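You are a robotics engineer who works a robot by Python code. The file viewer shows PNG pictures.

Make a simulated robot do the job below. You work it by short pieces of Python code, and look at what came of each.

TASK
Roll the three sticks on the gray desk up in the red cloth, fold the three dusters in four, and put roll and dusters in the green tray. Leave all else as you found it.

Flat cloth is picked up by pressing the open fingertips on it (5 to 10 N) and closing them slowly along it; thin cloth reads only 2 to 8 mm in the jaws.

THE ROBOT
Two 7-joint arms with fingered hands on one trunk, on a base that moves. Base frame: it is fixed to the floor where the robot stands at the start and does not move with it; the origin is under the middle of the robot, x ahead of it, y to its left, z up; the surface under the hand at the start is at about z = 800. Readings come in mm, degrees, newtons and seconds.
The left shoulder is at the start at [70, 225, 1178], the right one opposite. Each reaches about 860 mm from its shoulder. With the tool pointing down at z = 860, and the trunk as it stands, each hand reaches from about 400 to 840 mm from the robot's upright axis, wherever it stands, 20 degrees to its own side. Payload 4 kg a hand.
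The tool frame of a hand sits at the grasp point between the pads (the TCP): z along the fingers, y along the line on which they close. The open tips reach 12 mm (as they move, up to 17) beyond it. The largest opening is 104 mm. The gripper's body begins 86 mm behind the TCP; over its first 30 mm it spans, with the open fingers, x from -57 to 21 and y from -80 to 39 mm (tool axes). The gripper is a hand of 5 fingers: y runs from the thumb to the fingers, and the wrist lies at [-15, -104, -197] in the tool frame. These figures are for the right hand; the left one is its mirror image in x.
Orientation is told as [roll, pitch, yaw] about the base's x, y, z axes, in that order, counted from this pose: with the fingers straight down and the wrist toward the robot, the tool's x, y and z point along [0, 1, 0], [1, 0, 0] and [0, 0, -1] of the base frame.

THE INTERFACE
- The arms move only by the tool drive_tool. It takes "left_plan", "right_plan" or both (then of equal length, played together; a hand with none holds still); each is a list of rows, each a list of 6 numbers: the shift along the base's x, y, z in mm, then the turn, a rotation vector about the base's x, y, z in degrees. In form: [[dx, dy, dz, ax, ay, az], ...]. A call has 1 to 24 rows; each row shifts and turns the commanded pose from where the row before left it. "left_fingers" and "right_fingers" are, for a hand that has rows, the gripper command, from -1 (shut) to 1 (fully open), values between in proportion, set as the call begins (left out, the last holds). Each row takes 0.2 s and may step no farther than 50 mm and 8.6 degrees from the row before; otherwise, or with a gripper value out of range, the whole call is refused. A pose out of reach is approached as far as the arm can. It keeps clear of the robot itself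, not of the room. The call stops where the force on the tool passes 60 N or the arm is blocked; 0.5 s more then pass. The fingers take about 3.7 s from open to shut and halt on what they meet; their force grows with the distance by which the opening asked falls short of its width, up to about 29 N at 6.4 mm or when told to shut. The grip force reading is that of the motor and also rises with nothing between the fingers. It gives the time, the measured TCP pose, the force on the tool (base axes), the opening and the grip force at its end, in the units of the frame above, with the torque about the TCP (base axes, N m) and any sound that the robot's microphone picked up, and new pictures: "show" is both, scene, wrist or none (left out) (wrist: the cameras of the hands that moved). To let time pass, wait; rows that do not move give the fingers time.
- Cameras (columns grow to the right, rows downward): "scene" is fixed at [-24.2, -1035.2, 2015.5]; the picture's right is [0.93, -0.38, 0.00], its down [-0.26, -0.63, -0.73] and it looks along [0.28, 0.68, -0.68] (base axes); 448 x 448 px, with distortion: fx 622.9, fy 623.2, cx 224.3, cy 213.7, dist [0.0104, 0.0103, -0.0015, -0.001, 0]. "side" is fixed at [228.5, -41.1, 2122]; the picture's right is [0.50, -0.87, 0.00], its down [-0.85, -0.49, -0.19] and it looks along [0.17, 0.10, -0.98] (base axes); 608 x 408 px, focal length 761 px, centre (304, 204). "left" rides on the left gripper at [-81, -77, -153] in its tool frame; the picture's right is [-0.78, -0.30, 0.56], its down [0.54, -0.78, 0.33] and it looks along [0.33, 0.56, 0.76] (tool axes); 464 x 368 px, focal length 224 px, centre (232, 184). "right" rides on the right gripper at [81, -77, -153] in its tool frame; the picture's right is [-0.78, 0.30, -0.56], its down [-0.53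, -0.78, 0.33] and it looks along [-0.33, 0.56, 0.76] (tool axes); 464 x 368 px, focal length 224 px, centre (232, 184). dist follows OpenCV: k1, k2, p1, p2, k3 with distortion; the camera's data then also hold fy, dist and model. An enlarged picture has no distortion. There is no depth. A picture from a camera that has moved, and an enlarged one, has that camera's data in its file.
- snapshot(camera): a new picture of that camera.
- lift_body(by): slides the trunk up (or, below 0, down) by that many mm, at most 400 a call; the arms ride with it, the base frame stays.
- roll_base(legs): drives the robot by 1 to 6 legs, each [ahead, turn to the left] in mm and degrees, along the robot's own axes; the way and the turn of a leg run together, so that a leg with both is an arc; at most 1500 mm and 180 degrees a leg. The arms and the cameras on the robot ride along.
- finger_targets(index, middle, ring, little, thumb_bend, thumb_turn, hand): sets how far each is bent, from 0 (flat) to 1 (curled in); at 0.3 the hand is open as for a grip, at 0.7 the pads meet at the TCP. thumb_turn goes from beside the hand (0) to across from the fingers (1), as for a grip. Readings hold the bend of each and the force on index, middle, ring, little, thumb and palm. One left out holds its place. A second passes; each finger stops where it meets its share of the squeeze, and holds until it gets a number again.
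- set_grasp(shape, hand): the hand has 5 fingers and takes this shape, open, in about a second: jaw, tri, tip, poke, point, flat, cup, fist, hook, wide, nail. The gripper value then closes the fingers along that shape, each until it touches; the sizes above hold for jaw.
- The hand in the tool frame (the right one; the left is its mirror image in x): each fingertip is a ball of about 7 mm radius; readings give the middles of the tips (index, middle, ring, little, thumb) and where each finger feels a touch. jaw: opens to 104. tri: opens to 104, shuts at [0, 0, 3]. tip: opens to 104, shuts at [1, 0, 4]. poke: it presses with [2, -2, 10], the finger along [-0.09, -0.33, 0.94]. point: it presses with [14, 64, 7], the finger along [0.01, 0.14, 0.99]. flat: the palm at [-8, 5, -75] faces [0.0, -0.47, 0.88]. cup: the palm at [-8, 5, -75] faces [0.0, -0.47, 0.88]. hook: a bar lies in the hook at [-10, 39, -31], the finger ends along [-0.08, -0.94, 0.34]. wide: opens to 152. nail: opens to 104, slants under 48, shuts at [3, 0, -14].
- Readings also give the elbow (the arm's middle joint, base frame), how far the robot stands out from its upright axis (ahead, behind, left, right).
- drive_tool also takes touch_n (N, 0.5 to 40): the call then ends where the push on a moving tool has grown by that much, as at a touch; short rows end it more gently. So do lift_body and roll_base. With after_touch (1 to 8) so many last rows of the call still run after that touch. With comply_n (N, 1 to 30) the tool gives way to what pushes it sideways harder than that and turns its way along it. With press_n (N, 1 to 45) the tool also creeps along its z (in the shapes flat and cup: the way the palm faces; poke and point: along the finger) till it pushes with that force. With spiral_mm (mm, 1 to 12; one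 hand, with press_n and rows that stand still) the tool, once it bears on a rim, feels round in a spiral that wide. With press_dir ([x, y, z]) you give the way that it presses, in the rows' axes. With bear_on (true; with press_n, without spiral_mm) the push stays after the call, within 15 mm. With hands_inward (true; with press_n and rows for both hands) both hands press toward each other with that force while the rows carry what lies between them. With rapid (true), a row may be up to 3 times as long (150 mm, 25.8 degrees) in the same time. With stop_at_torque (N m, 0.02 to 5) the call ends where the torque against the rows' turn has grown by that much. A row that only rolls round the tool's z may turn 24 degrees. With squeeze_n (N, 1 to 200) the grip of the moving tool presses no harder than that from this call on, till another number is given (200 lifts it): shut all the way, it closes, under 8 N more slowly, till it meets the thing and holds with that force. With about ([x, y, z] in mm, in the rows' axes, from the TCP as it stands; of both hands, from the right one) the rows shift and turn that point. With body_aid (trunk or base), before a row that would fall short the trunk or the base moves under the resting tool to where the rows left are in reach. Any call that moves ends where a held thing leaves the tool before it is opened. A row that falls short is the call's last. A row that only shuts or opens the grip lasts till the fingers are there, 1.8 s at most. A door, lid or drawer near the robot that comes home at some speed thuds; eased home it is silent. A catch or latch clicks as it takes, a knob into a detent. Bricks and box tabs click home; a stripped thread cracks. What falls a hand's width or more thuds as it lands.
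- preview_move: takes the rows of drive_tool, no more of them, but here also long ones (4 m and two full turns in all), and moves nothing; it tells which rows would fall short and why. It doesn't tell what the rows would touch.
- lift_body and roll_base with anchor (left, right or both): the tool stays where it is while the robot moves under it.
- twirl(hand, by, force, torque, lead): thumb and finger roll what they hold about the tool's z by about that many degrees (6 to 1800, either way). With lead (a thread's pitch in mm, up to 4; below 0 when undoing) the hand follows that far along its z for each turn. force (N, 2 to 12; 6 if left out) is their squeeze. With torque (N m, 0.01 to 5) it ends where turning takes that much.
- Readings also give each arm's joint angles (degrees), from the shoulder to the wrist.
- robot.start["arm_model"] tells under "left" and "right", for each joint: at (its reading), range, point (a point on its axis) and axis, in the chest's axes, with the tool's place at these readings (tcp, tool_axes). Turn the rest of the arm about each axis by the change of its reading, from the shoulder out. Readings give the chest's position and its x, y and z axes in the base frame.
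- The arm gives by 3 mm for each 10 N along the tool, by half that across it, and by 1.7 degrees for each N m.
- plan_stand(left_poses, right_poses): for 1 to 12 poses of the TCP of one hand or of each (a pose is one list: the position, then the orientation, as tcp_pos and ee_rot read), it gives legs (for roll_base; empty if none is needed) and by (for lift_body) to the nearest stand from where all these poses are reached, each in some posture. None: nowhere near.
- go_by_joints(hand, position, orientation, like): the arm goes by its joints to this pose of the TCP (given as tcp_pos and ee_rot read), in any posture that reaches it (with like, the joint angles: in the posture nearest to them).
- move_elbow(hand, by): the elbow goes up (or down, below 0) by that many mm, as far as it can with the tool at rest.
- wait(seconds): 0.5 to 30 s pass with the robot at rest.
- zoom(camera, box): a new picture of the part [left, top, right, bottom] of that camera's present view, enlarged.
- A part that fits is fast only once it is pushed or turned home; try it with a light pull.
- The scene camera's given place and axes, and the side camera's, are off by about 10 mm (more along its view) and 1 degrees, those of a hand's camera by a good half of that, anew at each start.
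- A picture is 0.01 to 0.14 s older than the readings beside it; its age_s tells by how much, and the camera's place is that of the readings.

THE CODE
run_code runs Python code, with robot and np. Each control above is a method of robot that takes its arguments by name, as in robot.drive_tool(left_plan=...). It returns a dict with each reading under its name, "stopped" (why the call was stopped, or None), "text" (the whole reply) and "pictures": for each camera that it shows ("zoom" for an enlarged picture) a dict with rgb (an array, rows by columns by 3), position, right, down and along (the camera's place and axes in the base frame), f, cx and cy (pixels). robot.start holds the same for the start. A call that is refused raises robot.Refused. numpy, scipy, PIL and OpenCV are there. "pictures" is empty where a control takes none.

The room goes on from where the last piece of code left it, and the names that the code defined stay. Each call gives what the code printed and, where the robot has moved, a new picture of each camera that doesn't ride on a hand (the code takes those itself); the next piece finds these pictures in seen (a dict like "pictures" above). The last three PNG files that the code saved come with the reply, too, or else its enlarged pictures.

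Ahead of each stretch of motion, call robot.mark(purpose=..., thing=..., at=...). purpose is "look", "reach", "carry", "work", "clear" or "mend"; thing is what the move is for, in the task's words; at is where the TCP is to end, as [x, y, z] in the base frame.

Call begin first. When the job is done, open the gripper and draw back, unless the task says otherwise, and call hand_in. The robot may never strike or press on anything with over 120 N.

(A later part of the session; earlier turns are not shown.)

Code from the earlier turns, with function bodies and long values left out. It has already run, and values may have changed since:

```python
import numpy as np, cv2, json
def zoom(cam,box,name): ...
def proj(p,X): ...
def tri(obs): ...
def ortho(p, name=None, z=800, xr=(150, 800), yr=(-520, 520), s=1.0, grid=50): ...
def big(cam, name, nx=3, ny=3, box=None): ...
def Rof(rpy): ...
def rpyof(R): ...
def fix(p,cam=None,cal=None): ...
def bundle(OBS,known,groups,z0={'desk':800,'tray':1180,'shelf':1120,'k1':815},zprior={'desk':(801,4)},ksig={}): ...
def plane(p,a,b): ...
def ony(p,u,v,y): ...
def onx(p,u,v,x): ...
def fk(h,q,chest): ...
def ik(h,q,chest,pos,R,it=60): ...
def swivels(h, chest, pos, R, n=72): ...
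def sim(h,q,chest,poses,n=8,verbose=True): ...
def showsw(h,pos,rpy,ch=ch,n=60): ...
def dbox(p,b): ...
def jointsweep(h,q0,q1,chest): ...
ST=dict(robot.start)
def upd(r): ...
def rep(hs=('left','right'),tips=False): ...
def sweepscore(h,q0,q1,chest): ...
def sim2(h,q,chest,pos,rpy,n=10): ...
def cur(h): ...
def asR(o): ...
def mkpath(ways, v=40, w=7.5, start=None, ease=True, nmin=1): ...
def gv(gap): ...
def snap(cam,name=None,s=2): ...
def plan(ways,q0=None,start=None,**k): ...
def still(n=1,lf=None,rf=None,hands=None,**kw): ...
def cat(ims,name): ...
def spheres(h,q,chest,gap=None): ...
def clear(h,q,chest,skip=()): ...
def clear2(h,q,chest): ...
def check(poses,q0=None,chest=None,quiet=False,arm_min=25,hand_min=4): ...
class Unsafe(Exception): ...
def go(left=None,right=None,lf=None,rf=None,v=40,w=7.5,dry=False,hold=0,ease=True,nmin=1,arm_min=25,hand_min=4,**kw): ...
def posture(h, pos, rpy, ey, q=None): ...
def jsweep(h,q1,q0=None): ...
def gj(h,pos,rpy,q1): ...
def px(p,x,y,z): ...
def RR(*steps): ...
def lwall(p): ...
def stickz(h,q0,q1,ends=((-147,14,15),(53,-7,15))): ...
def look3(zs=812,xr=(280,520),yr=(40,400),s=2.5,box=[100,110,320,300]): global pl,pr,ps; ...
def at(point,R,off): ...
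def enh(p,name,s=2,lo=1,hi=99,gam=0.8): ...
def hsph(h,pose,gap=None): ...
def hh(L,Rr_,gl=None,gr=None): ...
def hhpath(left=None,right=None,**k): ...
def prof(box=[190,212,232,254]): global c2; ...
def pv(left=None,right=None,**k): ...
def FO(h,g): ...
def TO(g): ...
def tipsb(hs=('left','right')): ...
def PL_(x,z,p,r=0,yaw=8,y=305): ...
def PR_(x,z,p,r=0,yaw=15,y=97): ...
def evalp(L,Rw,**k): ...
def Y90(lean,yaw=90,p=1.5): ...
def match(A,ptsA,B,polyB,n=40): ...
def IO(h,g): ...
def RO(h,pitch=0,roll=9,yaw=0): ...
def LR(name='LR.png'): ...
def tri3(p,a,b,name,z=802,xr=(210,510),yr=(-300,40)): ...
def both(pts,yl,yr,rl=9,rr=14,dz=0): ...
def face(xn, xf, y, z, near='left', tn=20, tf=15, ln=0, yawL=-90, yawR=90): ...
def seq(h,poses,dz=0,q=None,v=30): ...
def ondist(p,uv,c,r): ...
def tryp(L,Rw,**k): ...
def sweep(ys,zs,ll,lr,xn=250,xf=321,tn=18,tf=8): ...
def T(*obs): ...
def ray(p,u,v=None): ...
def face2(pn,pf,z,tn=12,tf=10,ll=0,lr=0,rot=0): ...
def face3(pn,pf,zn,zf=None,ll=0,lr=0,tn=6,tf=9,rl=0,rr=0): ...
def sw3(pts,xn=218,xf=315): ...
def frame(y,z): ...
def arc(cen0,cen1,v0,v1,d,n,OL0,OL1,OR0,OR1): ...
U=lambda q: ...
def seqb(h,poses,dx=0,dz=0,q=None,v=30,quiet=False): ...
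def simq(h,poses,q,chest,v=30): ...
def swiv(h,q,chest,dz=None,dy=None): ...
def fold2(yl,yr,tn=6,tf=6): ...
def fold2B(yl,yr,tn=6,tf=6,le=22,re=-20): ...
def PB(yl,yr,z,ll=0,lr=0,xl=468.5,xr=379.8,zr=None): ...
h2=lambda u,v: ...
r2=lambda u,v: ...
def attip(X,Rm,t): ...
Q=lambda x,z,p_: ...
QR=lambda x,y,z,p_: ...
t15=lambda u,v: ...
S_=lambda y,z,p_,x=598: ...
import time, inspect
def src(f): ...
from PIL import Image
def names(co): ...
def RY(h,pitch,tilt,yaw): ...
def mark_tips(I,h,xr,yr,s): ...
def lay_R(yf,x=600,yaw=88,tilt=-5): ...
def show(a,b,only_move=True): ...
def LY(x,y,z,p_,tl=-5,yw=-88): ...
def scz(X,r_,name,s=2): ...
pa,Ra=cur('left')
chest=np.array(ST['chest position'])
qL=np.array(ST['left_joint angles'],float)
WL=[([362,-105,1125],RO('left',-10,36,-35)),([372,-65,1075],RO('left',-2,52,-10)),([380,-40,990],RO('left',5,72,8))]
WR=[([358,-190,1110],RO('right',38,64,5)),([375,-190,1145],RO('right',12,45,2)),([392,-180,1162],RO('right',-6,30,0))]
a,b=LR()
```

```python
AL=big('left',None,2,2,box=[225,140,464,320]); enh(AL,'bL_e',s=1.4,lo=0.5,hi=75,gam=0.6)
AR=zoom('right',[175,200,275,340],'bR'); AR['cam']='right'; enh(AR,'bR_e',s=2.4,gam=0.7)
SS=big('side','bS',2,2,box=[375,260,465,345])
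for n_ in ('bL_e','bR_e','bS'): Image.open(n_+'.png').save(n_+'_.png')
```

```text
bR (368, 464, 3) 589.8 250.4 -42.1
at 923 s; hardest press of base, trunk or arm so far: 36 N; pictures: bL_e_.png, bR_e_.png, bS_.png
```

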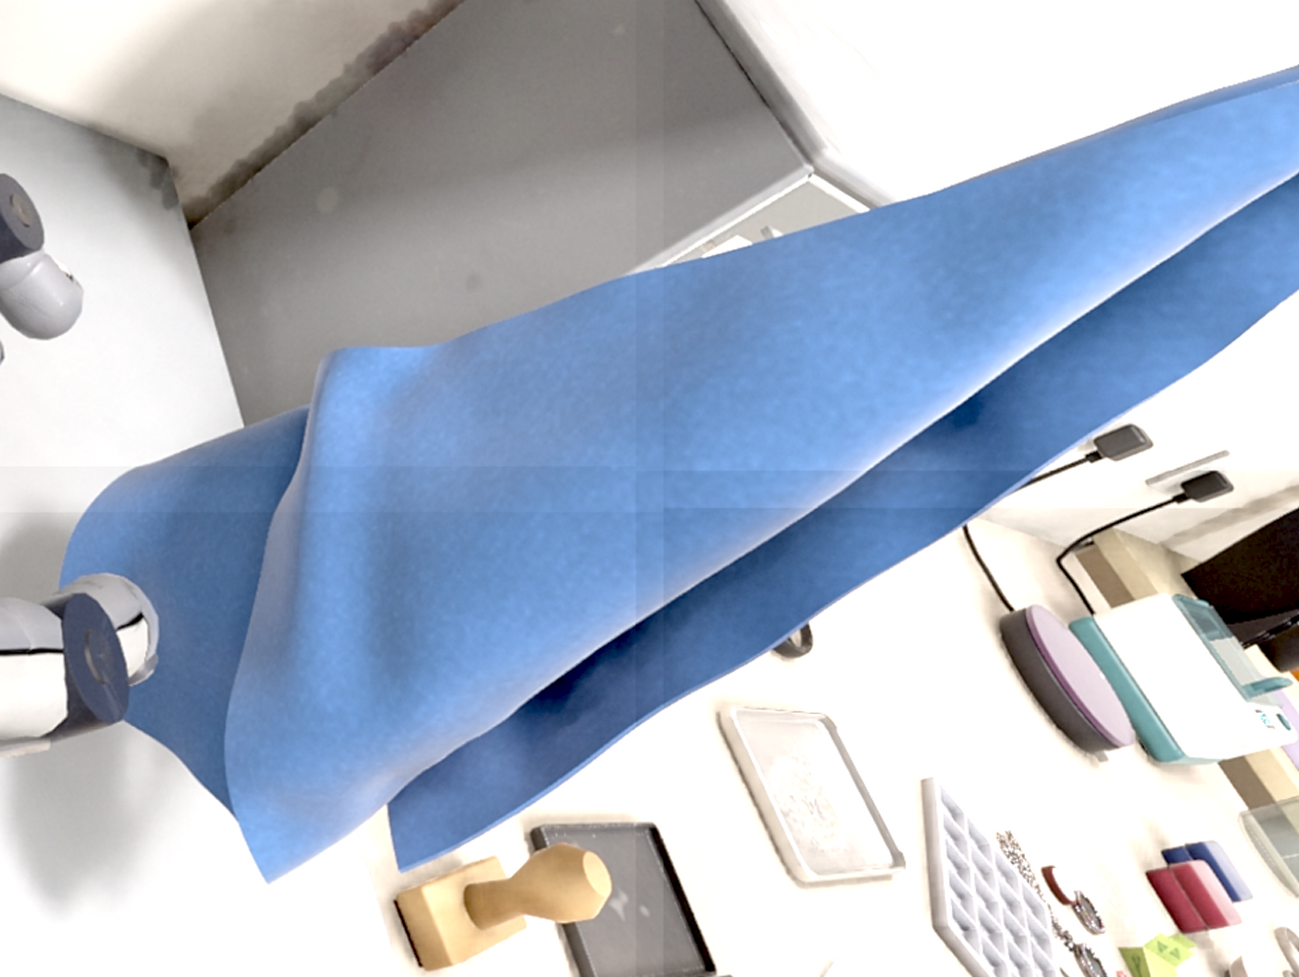

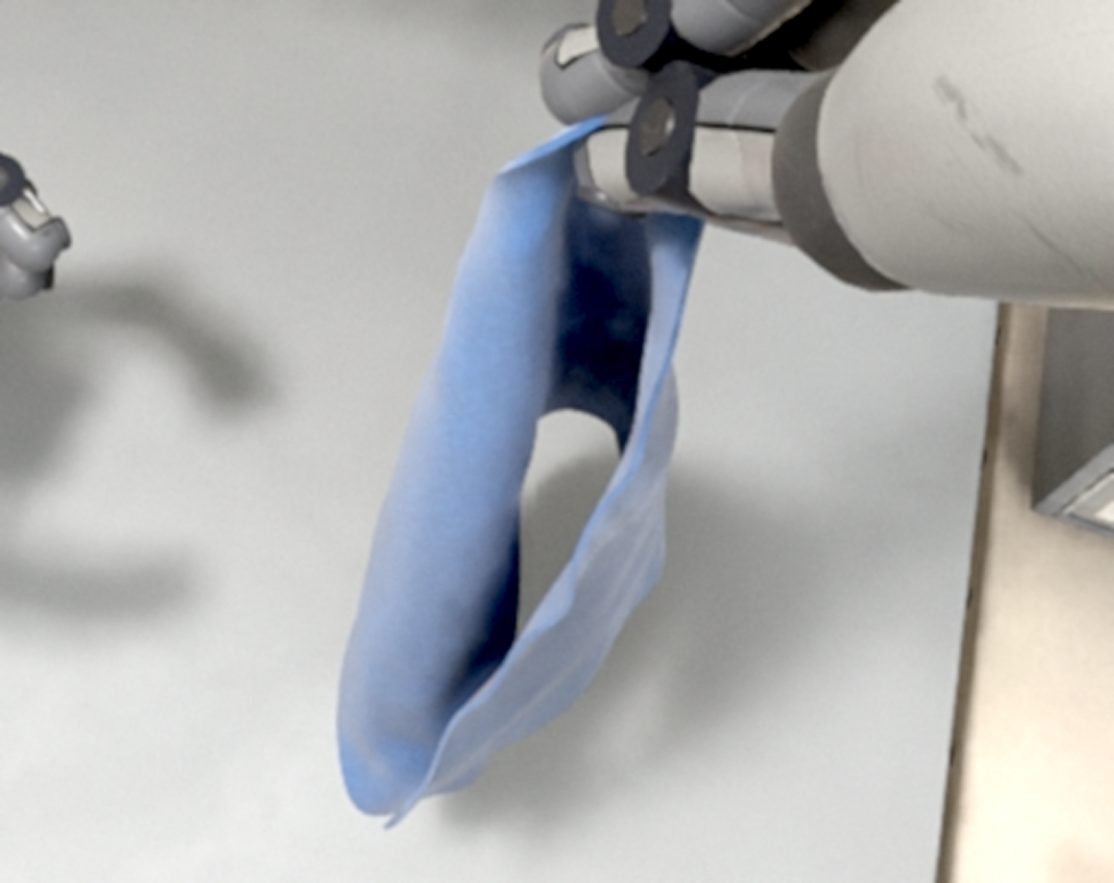

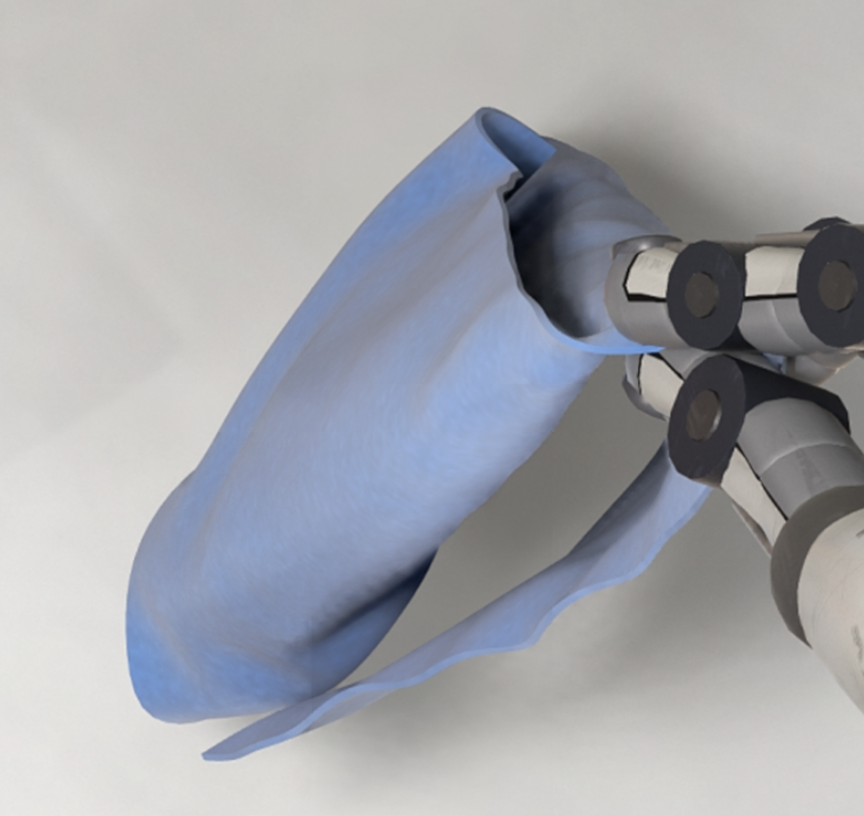

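```python
import time
rep('lr') if False else None
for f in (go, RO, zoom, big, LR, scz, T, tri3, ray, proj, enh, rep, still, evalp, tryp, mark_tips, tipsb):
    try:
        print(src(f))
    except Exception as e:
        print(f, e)
```

```text
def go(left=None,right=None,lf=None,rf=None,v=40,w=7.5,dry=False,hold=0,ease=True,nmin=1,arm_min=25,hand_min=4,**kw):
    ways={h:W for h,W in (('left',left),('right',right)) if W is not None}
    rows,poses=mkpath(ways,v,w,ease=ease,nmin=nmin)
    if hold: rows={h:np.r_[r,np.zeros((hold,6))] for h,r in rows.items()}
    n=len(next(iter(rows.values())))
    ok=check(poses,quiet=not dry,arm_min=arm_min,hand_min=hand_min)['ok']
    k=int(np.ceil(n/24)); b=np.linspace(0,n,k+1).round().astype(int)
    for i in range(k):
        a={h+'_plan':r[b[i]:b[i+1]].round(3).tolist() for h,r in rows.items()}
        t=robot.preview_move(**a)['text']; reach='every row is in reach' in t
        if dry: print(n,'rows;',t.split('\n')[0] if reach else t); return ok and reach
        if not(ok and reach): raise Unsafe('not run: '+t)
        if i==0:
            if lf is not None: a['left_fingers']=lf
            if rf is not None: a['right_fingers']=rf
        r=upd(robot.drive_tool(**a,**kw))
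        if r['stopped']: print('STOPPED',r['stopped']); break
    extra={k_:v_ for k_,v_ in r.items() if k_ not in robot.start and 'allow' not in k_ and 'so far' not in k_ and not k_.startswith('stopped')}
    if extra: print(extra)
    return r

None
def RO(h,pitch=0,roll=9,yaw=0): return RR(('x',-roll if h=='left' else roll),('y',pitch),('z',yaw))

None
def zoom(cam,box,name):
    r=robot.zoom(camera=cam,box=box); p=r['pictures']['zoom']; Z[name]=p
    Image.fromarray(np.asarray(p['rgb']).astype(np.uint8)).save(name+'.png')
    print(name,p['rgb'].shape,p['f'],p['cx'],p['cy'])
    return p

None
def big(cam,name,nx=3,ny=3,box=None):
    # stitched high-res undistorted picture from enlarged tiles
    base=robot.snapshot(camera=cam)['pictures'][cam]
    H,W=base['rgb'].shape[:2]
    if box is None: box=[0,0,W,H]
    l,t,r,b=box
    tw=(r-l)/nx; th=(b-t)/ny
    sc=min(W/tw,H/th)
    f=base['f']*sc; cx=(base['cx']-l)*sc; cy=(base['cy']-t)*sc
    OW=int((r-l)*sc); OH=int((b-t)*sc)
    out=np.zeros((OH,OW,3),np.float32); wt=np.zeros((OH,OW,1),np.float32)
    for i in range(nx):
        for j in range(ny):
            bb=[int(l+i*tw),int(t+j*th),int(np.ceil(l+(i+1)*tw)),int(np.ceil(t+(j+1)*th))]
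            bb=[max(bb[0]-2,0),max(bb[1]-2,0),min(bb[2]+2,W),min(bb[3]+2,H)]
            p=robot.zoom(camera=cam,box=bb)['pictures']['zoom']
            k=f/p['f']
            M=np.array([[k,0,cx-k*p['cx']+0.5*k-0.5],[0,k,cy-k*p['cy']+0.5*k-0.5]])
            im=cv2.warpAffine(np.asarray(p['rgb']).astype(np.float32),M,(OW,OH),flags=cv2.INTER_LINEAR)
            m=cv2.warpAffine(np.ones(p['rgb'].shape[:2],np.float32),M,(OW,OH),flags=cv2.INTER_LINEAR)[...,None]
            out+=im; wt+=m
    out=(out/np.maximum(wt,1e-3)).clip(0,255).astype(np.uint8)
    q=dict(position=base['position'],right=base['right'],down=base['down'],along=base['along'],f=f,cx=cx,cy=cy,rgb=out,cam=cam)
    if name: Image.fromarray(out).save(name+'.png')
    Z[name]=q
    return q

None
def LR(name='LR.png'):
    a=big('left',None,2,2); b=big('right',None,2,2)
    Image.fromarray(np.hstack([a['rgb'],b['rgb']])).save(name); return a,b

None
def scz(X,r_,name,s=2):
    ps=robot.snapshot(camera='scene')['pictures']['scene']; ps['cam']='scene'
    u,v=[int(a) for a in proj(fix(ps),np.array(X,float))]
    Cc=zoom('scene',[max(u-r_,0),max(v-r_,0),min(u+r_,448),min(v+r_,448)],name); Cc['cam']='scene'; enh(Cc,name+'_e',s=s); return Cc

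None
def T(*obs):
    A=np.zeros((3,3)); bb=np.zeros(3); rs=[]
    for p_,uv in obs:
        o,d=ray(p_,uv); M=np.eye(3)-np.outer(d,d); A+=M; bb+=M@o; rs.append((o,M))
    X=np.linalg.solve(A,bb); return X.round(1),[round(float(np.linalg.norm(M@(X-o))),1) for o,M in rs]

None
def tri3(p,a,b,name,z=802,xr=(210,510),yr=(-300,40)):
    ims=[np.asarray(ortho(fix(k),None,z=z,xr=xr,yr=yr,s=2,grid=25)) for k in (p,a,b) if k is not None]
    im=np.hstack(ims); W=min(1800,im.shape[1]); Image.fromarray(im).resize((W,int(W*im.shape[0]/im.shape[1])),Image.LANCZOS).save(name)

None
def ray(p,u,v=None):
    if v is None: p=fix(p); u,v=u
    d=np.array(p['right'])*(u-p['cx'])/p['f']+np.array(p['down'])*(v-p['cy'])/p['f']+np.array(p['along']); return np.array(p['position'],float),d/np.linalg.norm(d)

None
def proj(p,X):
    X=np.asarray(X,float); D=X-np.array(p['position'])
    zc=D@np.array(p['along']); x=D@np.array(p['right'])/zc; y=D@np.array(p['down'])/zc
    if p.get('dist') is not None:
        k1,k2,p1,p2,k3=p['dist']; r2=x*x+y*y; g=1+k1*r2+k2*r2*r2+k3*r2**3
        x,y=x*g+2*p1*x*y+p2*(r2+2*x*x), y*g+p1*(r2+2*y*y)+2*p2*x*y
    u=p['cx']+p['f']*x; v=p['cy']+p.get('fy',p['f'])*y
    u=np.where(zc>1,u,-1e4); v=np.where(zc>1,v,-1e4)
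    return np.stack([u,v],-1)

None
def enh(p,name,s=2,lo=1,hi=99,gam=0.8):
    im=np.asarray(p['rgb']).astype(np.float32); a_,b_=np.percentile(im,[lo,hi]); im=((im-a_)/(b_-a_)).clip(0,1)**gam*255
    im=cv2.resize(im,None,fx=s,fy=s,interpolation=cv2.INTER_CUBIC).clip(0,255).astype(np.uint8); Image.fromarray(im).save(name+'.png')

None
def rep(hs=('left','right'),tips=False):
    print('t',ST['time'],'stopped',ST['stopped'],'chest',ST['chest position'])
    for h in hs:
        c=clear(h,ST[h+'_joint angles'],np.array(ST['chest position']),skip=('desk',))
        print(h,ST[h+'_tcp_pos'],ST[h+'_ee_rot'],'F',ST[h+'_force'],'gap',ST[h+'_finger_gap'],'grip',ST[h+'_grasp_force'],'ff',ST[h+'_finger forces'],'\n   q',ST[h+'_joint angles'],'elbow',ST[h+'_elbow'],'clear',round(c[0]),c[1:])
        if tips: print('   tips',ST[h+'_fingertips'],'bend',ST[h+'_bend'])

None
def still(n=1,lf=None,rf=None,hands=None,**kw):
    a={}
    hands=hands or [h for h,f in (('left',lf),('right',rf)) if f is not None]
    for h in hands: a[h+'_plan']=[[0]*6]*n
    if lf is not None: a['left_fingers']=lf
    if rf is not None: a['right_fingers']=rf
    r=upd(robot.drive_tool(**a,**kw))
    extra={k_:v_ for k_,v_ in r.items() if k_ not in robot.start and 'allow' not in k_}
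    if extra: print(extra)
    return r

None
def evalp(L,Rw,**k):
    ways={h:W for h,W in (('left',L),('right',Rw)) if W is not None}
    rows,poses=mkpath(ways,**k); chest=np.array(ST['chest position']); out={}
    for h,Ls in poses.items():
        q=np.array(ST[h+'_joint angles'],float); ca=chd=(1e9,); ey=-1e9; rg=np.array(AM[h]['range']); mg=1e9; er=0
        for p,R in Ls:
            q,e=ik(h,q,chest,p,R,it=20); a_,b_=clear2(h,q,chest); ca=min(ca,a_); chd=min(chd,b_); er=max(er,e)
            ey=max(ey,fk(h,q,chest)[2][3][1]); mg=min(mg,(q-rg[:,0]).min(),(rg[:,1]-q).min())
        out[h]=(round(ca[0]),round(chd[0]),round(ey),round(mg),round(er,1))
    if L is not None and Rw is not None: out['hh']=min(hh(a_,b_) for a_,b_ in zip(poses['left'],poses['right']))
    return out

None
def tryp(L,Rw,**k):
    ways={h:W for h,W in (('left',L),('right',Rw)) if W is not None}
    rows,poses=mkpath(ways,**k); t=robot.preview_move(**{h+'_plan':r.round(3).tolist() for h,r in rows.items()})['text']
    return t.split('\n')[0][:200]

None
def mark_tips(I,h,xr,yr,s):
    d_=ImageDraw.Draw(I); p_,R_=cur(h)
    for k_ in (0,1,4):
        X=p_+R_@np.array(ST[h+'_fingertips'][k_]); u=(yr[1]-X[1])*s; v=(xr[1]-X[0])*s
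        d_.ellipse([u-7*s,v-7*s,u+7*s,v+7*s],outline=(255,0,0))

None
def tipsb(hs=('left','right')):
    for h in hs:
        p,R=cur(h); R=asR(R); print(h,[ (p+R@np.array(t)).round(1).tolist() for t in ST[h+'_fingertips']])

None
at 923 s; hardest press of base, trunk or arm so far: 36 N; pictures: none, as the robot has not moved
```

```python
rep(tips=True)
AL=big('left','AL',3,3); AR=big('right','AR',3,3)
C=scz((395,-160,1000),70,'C',s=2)
```

```text
t 920.1 stopped None chest [-36.2, 0.4, 1440.6]
left [380.0, -39.6, 989.8] [-71.9, 4.9, 7.6] F [0.9, -0.6, -0.8] gap 39.8 grip 0.1 ff [0.1, 0.0, 0.0, 0.1, 0.0, 0.1] 
   q [-7.3, 17.1, -35.3, 95.2, 61.4, -11.1, 28.9] elbow [9.0, 311.0, 1122.0] clear 64 ('fore0.0', 'lwall')
   tips [[-8.8, 27.7, 4.7], [9.3, 27.3, 4.5], [25.5, -6.9, -55.0], [35.8, -7.3, -62.3], [0.3, -27.7, 3.0]] bend [0.54, 0.55, 0.95, 0.96, 0.54, 1.0]
right [391.7, -179.0, 1162.5] [30.1, -5.9, 0.1] F [1.8, 0.0, 3.1] gap 0.0 grip 15.1 ff [0.0, 0.0, 0.1, 0.0, 0.0, 0.0] 
   q [-1.2, 57.9, -15.8, 136.0, 40.7, -52.7, 58.9] elbow [49.0, -502.0, 1260.0] clear 50 ('hand5', 'shelf')
   tips [[10.7, 0.9, 3.9], [-10.0, 0.7, 4.7], [-25.2, -4.8, -66.6], [-37.3, -5.9, -71.0], [1.3, -4.2, 4.2]] bend [0.7, 0.71, 1.0, 1.0, 0.7, 1.0]
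C (448, 448, 3) 1992.7 164.0 75.7
at 923 s; hardest press of base, trunk or arm so far: 36 N; pictures: AR.png, C.png, C_e.png
```

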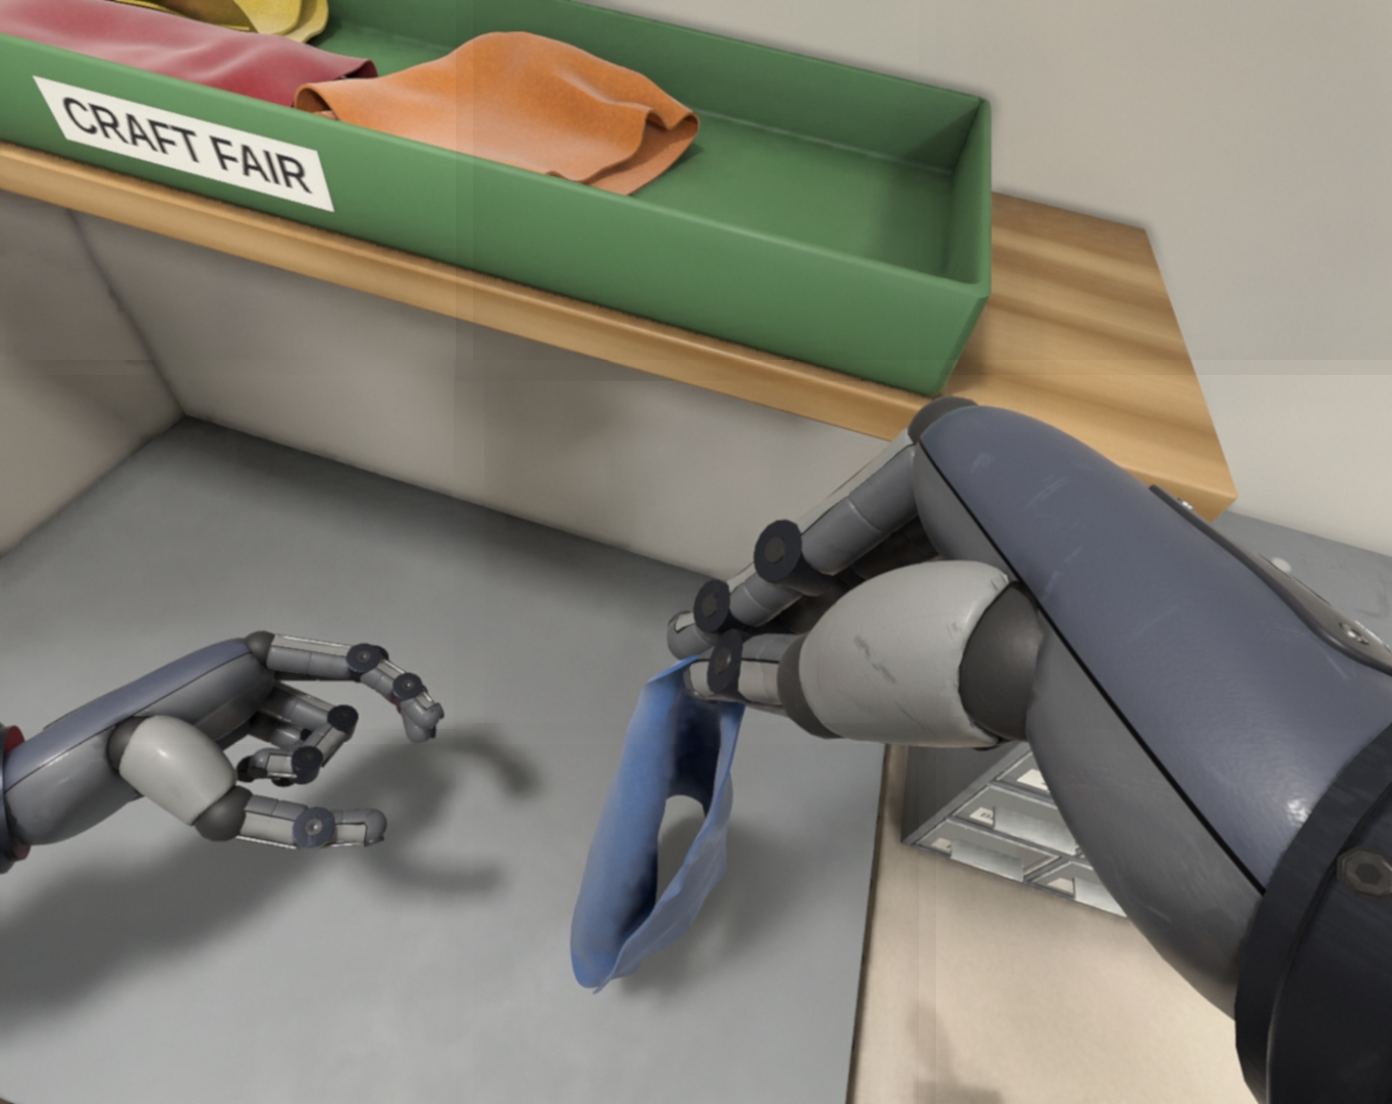

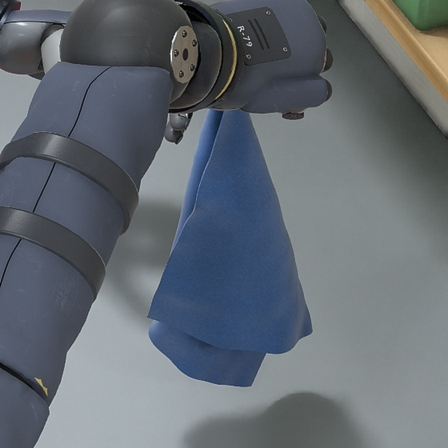

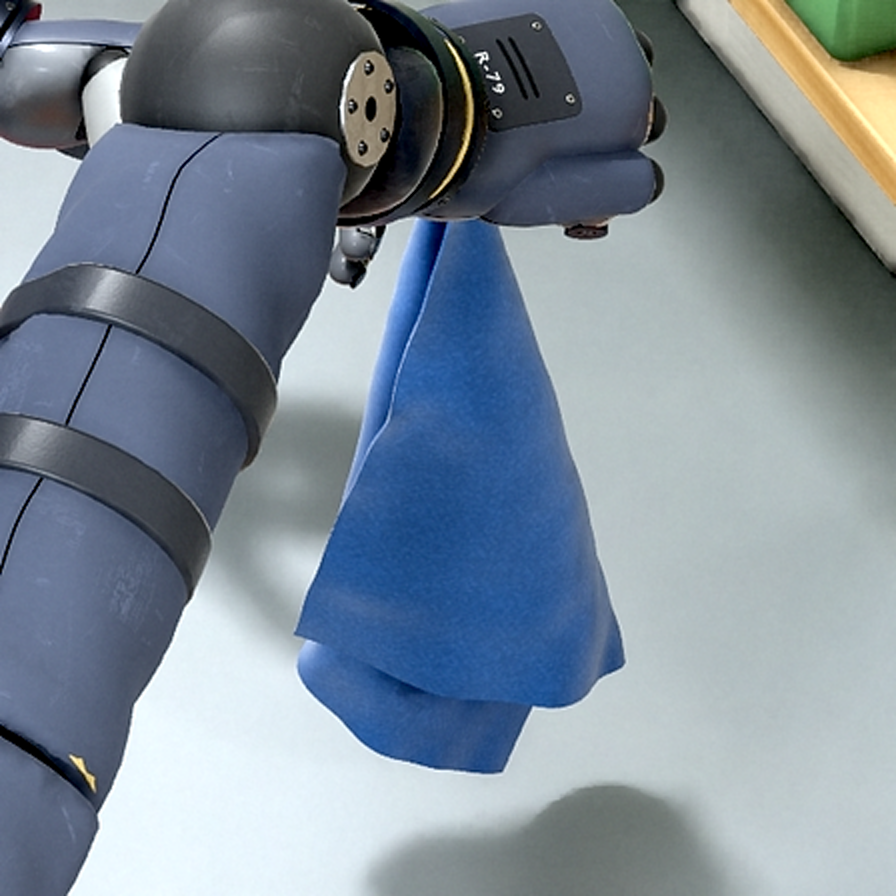

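```python
enh(AL,'AL_e',s=1)
ps=robot.snapshot(camera='side')['pictures']['side']; ps['cam']='side'
uv=proj(fix(ps),np.array([[390,-160,950],[392,-179,1162]])); print(uv)
u,v=uv[0].astype(int)
SS=zoom('side',[int(u-70),int(v-60),int(u+80),int(v+50)],'SS'); SS['cam']='side'; enh(SS,'SS_e',s=2)
```

```text
[[411.7 302.7]
 [450.6 296.2]]
SS (408, 608, 3) 2823.9 -111.4 -140.9
at 923 s; hardest press of base, trunk or arm so far: 36 N; pictures: AL_e.png, SS.png, SS_e.png
```

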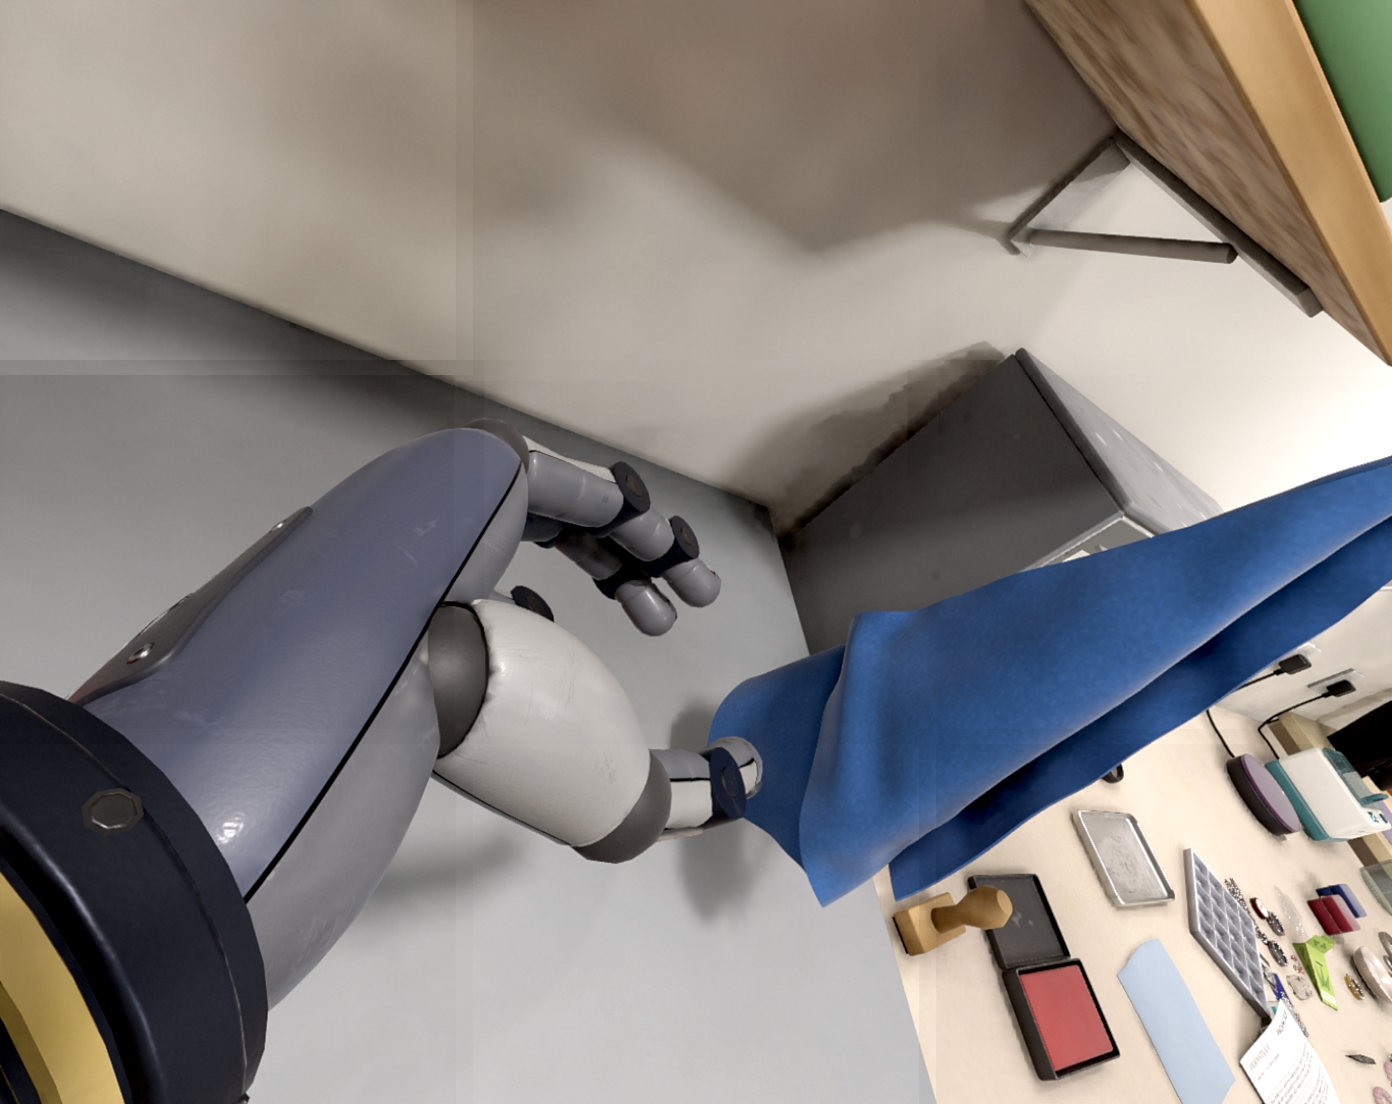

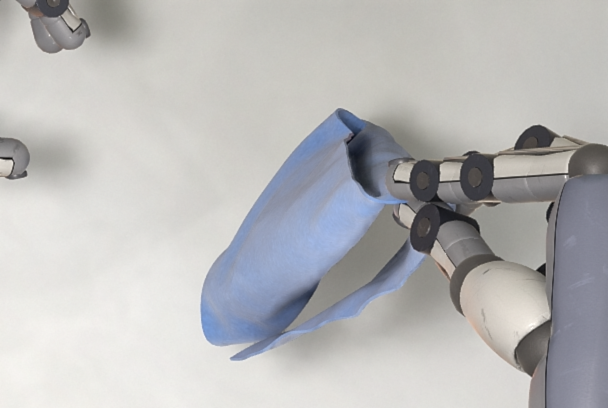

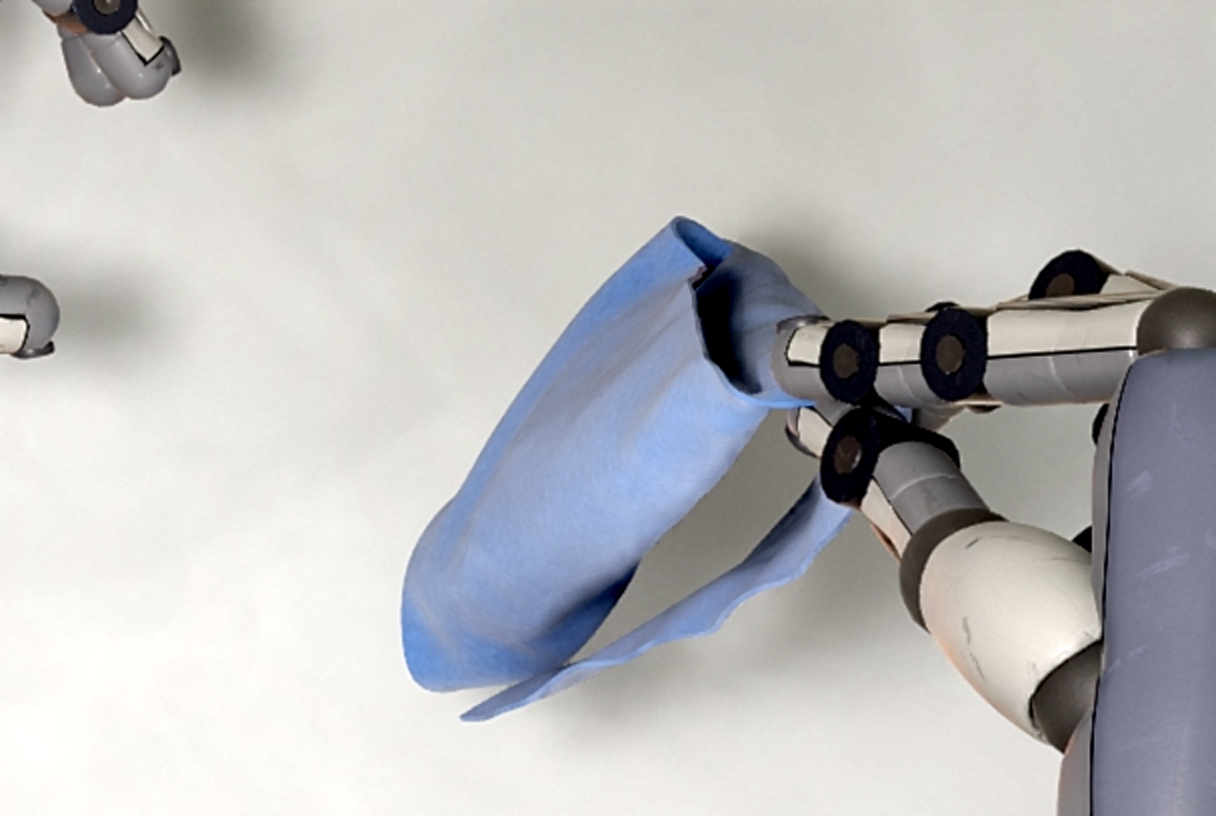

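```python
def epi(pa,uv,pb,zs):
    o,d=ray(pa,uv); out=[]
    for z in zs:
        X=o+d*(z-o[2])/d[2]; out.append((X.round(0).tolist(),proj(fix(pb),X).round(0).tolist()))
    return out
for nm,uv in dict(g1=(700/2,275/2),g2=(680/2,218/2),E=(462/2,718/2),nb=(425/2,688/2)).items():
    print(nm)
    o,d=ray(SS,uv)
    for z in (900,930,950,970,990,1020,1060,1100):
        X=o+d*(z-o[2])/d[2]
        print('  ',X.round(0),'AL',proj(fix(AL),X).round(0),'AR',proj(fix(AR),X).round(0),'C*2',(2*proj(fix(C),X)).round(0))
zl=zoom('left',[225,170,345,320],'zl'); zl['cam']='left'; enh(zl,'zl_e',s=2)
zr=zoom('right',[170,200,270,340],'zr'); zr['cam']='right'; enh(zr,'zr_e',s=2)
```

```text
g1
   [ 444. -171.  900.] AL [777. 679.] AR [670. 802.] C*2 [581. 617.]
   [ 438. -168.  930.] AL [815. 661.] AR [667. 791.] C*2 [567. 561.]
   [ 435. -166.  950.] AL [844. 648.] AR [664. 783.] C*2 [558. 523.]
   [ 431. -164.  970.] AL [875. 634.] AR [662. 774.] C*2 [548. 484.]
   [ 428. -162.  990.] AL [910. 617.] AR [659. 764.] C*2 [538. 445.]
   [ 423. -159. 1020.] AL [970. 590.] AR [654. 748.] C*2 [523. 384.]
   [ 416. -155. 1060.] AL [1068.  545.] AR [646. 721.] C*2 [502. 301.]
   [ 408. -151. 1100.] AL [1196.  486.] AR [636. 687.] C*2 [481. 214.]
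g2
   [ 453. -161.  900.] AL [760. 661.] AR [660. 783.] C*2 [591. 592.]
   [ 447. -158.  930.] AL [798. 642.] AR [657. 772.] C*2 [577. 537.]
   [ 443. -157.  950.] AL [826. 628.] AR [654. 764.] C*2 [568. 499.]
   [ 440. -155.  970.] AL [857. 613.] AR [651. 754.] C*2 [558. 461.]
   [ 436. -153.  990.] AL [891. 596.] AR [648. 744.] C*2 [548. 422.]
   [ 431. -150. 1020.] AL [949. 568.] AR [643. 727.] C*2 [533. 362.]
   [ 423. -146. 1060.] AL [1046.  520.] AR [634. 699.] C*2 [512. 279.]
   [ 416. -143. 1100.] AL [1171.  459.] AR [623. 663.] C*2 [491. 193.]
E
   [ 334. -170.  900.] AL [830. 911.] AR [603. 999.] C*2 [309. 707.]
   [ 332. -167.  930.] AL [881. 901.] AR [596. 996.] C*2 [297. 649.]
   [ 330. -165.  950.] AL [919. 894.] AR [590. 993.] C*2 [290. 610.]
   [ 328. -163.  970.] AL [961. 886.] AR [584. 990.] C*2 [282. 569.]
   [ 327. -161.  990.] AL [1009.  877.] AR [578. 987.] C*2 [274. 528.]
   [ 324. -158. 1020.] AL [1094.  860.] AR [566. 981.] C*2 [262. 465.]
   [ 321. -154. 1060.] AL [1238.  833.] AR [547. 971.] C*2 [246. 379.]
   [ 317. -150. 1100.] AL [1437.  795.] AR [522. 959.] C*2 [229. 289.]
nb
   [ 336. -160.  900.] AL [813. 907.] AR [586. 989.] C*2 [302. 686.]
   [ 334. -157.  930.] AL [863. 897.] AR [579. 985.] C*2 [291. 629.]
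   [ 332. -155.  950.] AL [901. 890.] AR [573. 982.] C*2 [284. 590.]
   [ 330. -154.  970.] AL [944. 881.] AR [566. 978.] C*2 [276. 550.]
   [ 328. -152.  990.] AL [992. 871.] AR [559. 975.] C*2 [269. 509.]
   [ 326. -149. 1020.] AL [1077.  855.] AR [546. 968.] C*2 [257. 447.]
   [ 322. -145. 1060.] AL [1222.  826.] AR [525. 957.] C*2 [240. 361.]
   [ 318. -142. 1100.] AL [1424.  785.] AR [497. 943.] C*2 [223. 272.]
zl (368, 464, 3) 550.5 102.0 34.3
zr (368, 464, 3) 589.8 263.5 -42.1
at 923 s; hardest press of base, trunk or arm so far: 36 N; pictures: zl_e.png, zr.png, zr_e.png
```

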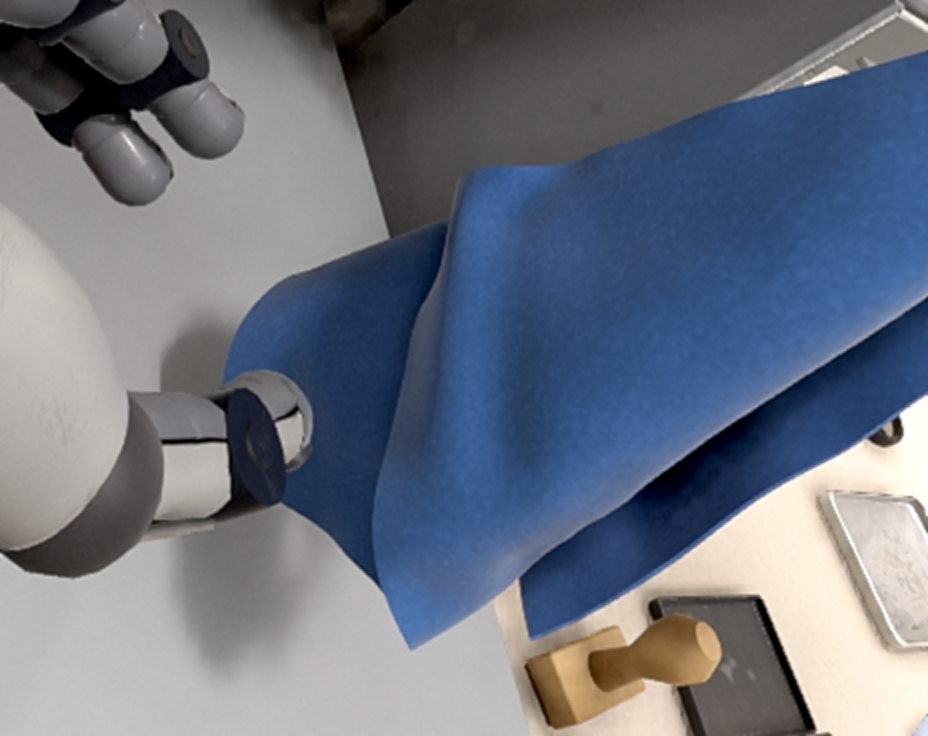

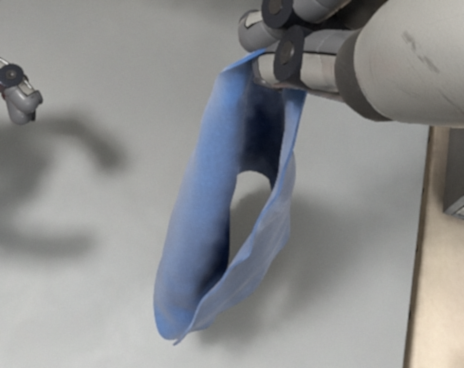

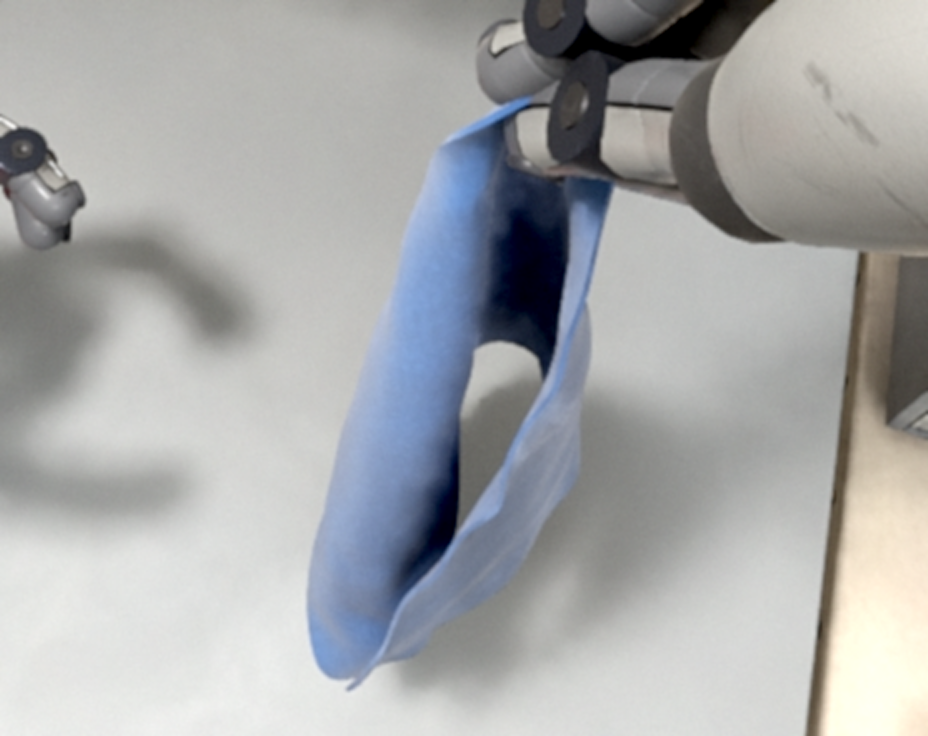

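```python
uv=proj(fix(ps),np.array([430,-165,980])); print(uv)
u,v=uv.astype(int)
acc=[]
for i in range(4):
    S2=zoom('side',[int(u-45),int(v-30),int(u+45),int(v+30)],'S2'); acc.append(np.asarray(S2['rgb']).astype(float))
S2['cam']='side'; S2['rgb']=np.mean(acc,0)
enh(S2,'S2_e',s=2.4,lo=0.2,hi=70,gam=0.6)
```

```text
[429.9 279.6]
S2 (408, 608, 3) 5143.3 -540.4 -302.7
S2 (408, 608, 3) 5143.3 -540.4 -302.7
S2 (408, 608, 3) 5143.3 -540.4 -302.7
S2 (408, 608, 3) 5143.3 -540.4 -302.7
at 923 s; hardest press of base, trunk or arm so far: 36 N; pictures: S2.png, S2_e.png
```

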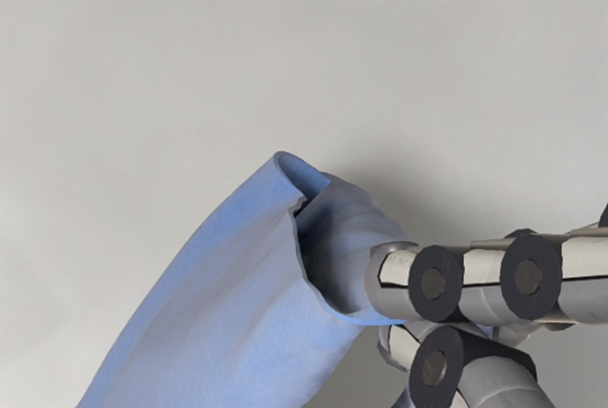

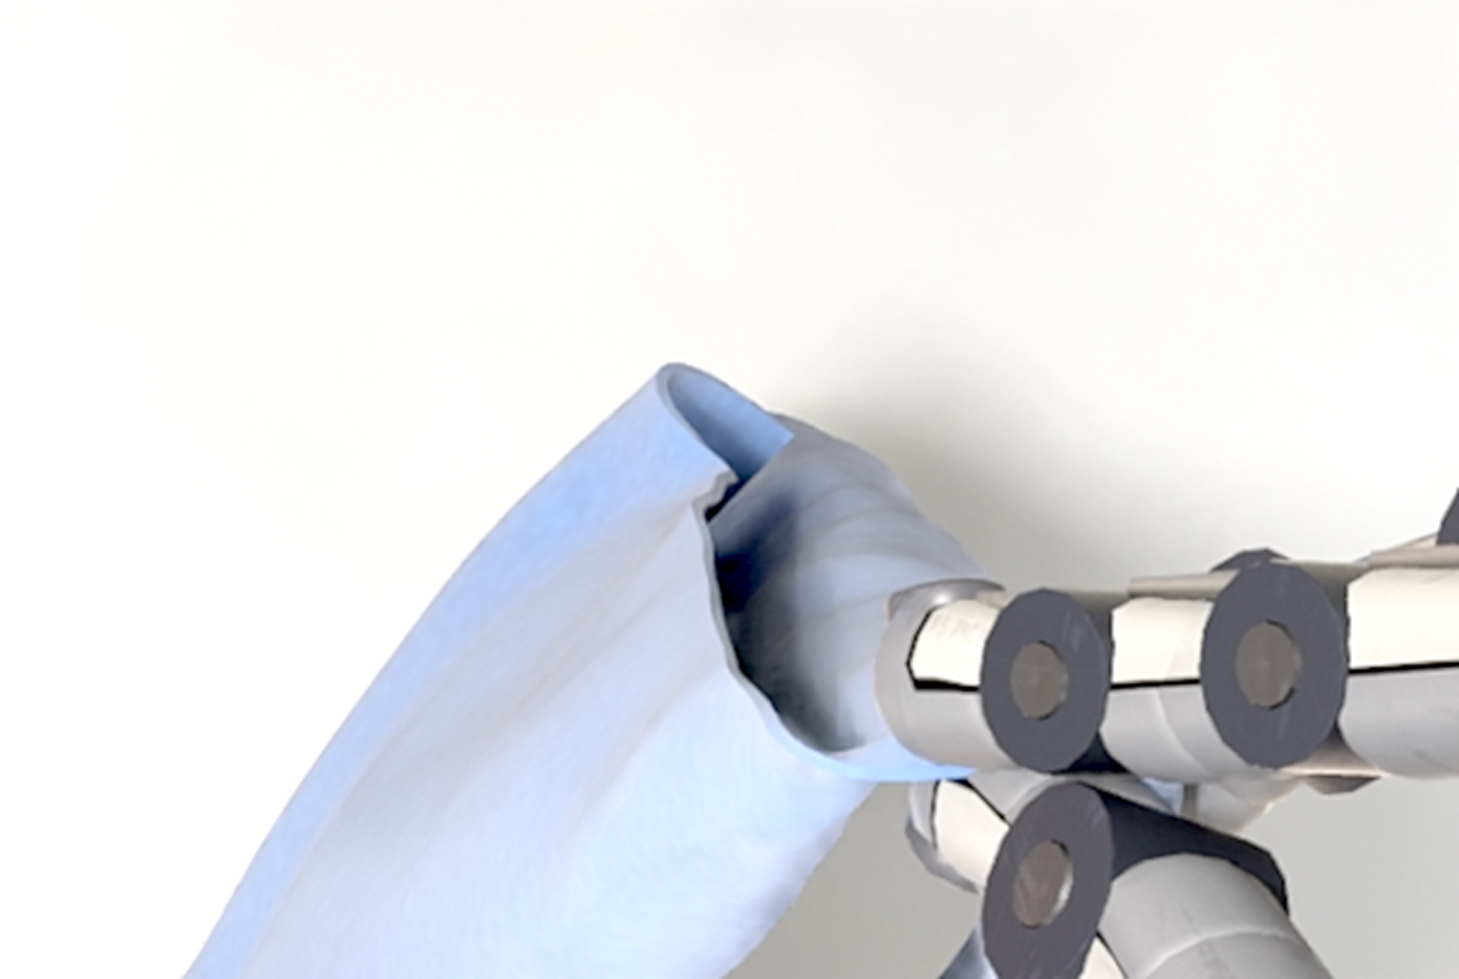

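```python
for psi,x in ((45,360),(50,355),(55,350)):
    Rw=[((x,-185,1162),RO('right',-6,30,psi))]
    L=[((395,-62,1005),RO('left',5,72,psi-65))]
    print(psi,evalp(L,Rw,v=25,w=5),tryp(L,Rw,v=25,w=5))
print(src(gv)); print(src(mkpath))
```

```text
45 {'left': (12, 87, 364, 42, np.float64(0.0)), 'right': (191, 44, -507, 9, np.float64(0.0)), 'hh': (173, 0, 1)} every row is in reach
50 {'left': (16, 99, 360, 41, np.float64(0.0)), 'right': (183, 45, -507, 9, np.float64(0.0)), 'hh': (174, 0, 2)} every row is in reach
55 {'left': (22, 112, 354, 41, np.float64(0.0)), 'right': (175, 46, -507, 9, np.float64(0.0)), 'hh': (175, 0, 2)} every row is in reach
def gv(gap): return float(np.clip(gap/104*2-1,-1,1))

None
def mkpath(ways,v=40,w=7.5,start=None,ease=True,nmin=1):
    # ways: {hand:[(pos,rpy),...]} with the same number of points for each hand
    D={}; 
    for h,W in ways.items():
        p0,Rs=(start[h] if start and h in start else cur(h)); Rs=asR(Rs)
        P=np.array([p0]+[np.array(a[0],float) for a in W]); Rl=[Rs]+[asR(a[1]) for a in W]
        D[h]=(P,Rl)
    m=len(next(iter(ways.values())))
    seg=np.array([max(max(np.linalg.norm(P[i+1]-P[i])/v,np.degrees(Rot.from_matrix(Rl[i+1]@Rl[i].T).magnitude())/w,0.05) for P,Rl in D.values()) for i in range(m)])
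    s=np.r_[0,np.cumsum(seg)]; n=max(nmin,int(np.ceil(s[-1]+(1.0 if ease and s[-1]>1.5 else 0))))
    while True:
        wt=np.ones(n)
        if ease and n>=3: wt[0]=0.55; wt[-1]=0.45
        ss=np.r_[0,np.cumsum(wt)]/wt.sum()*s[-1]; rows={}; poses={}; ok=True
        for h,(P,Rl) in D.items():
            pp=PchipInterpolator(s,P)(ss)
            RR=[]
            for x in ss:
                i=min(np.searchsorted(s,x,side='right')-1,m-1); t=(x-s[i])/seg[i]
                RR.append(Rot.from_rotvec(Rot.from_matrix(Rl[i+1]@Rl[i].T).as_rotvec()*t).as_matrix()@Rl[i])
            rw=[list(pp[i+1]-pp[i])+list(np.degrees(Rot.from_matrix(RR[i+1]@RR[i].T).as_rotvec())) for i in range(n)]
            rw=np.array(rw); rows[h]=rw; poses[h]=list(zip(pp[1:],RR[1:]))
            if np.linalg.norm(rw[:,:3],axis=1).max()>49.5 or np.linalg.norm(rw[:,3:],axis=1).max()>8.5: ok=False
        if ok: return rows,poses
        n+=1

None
at 923 s; hardest press of base, trunk or arm so far: 36 N; pictures: scene, side
```

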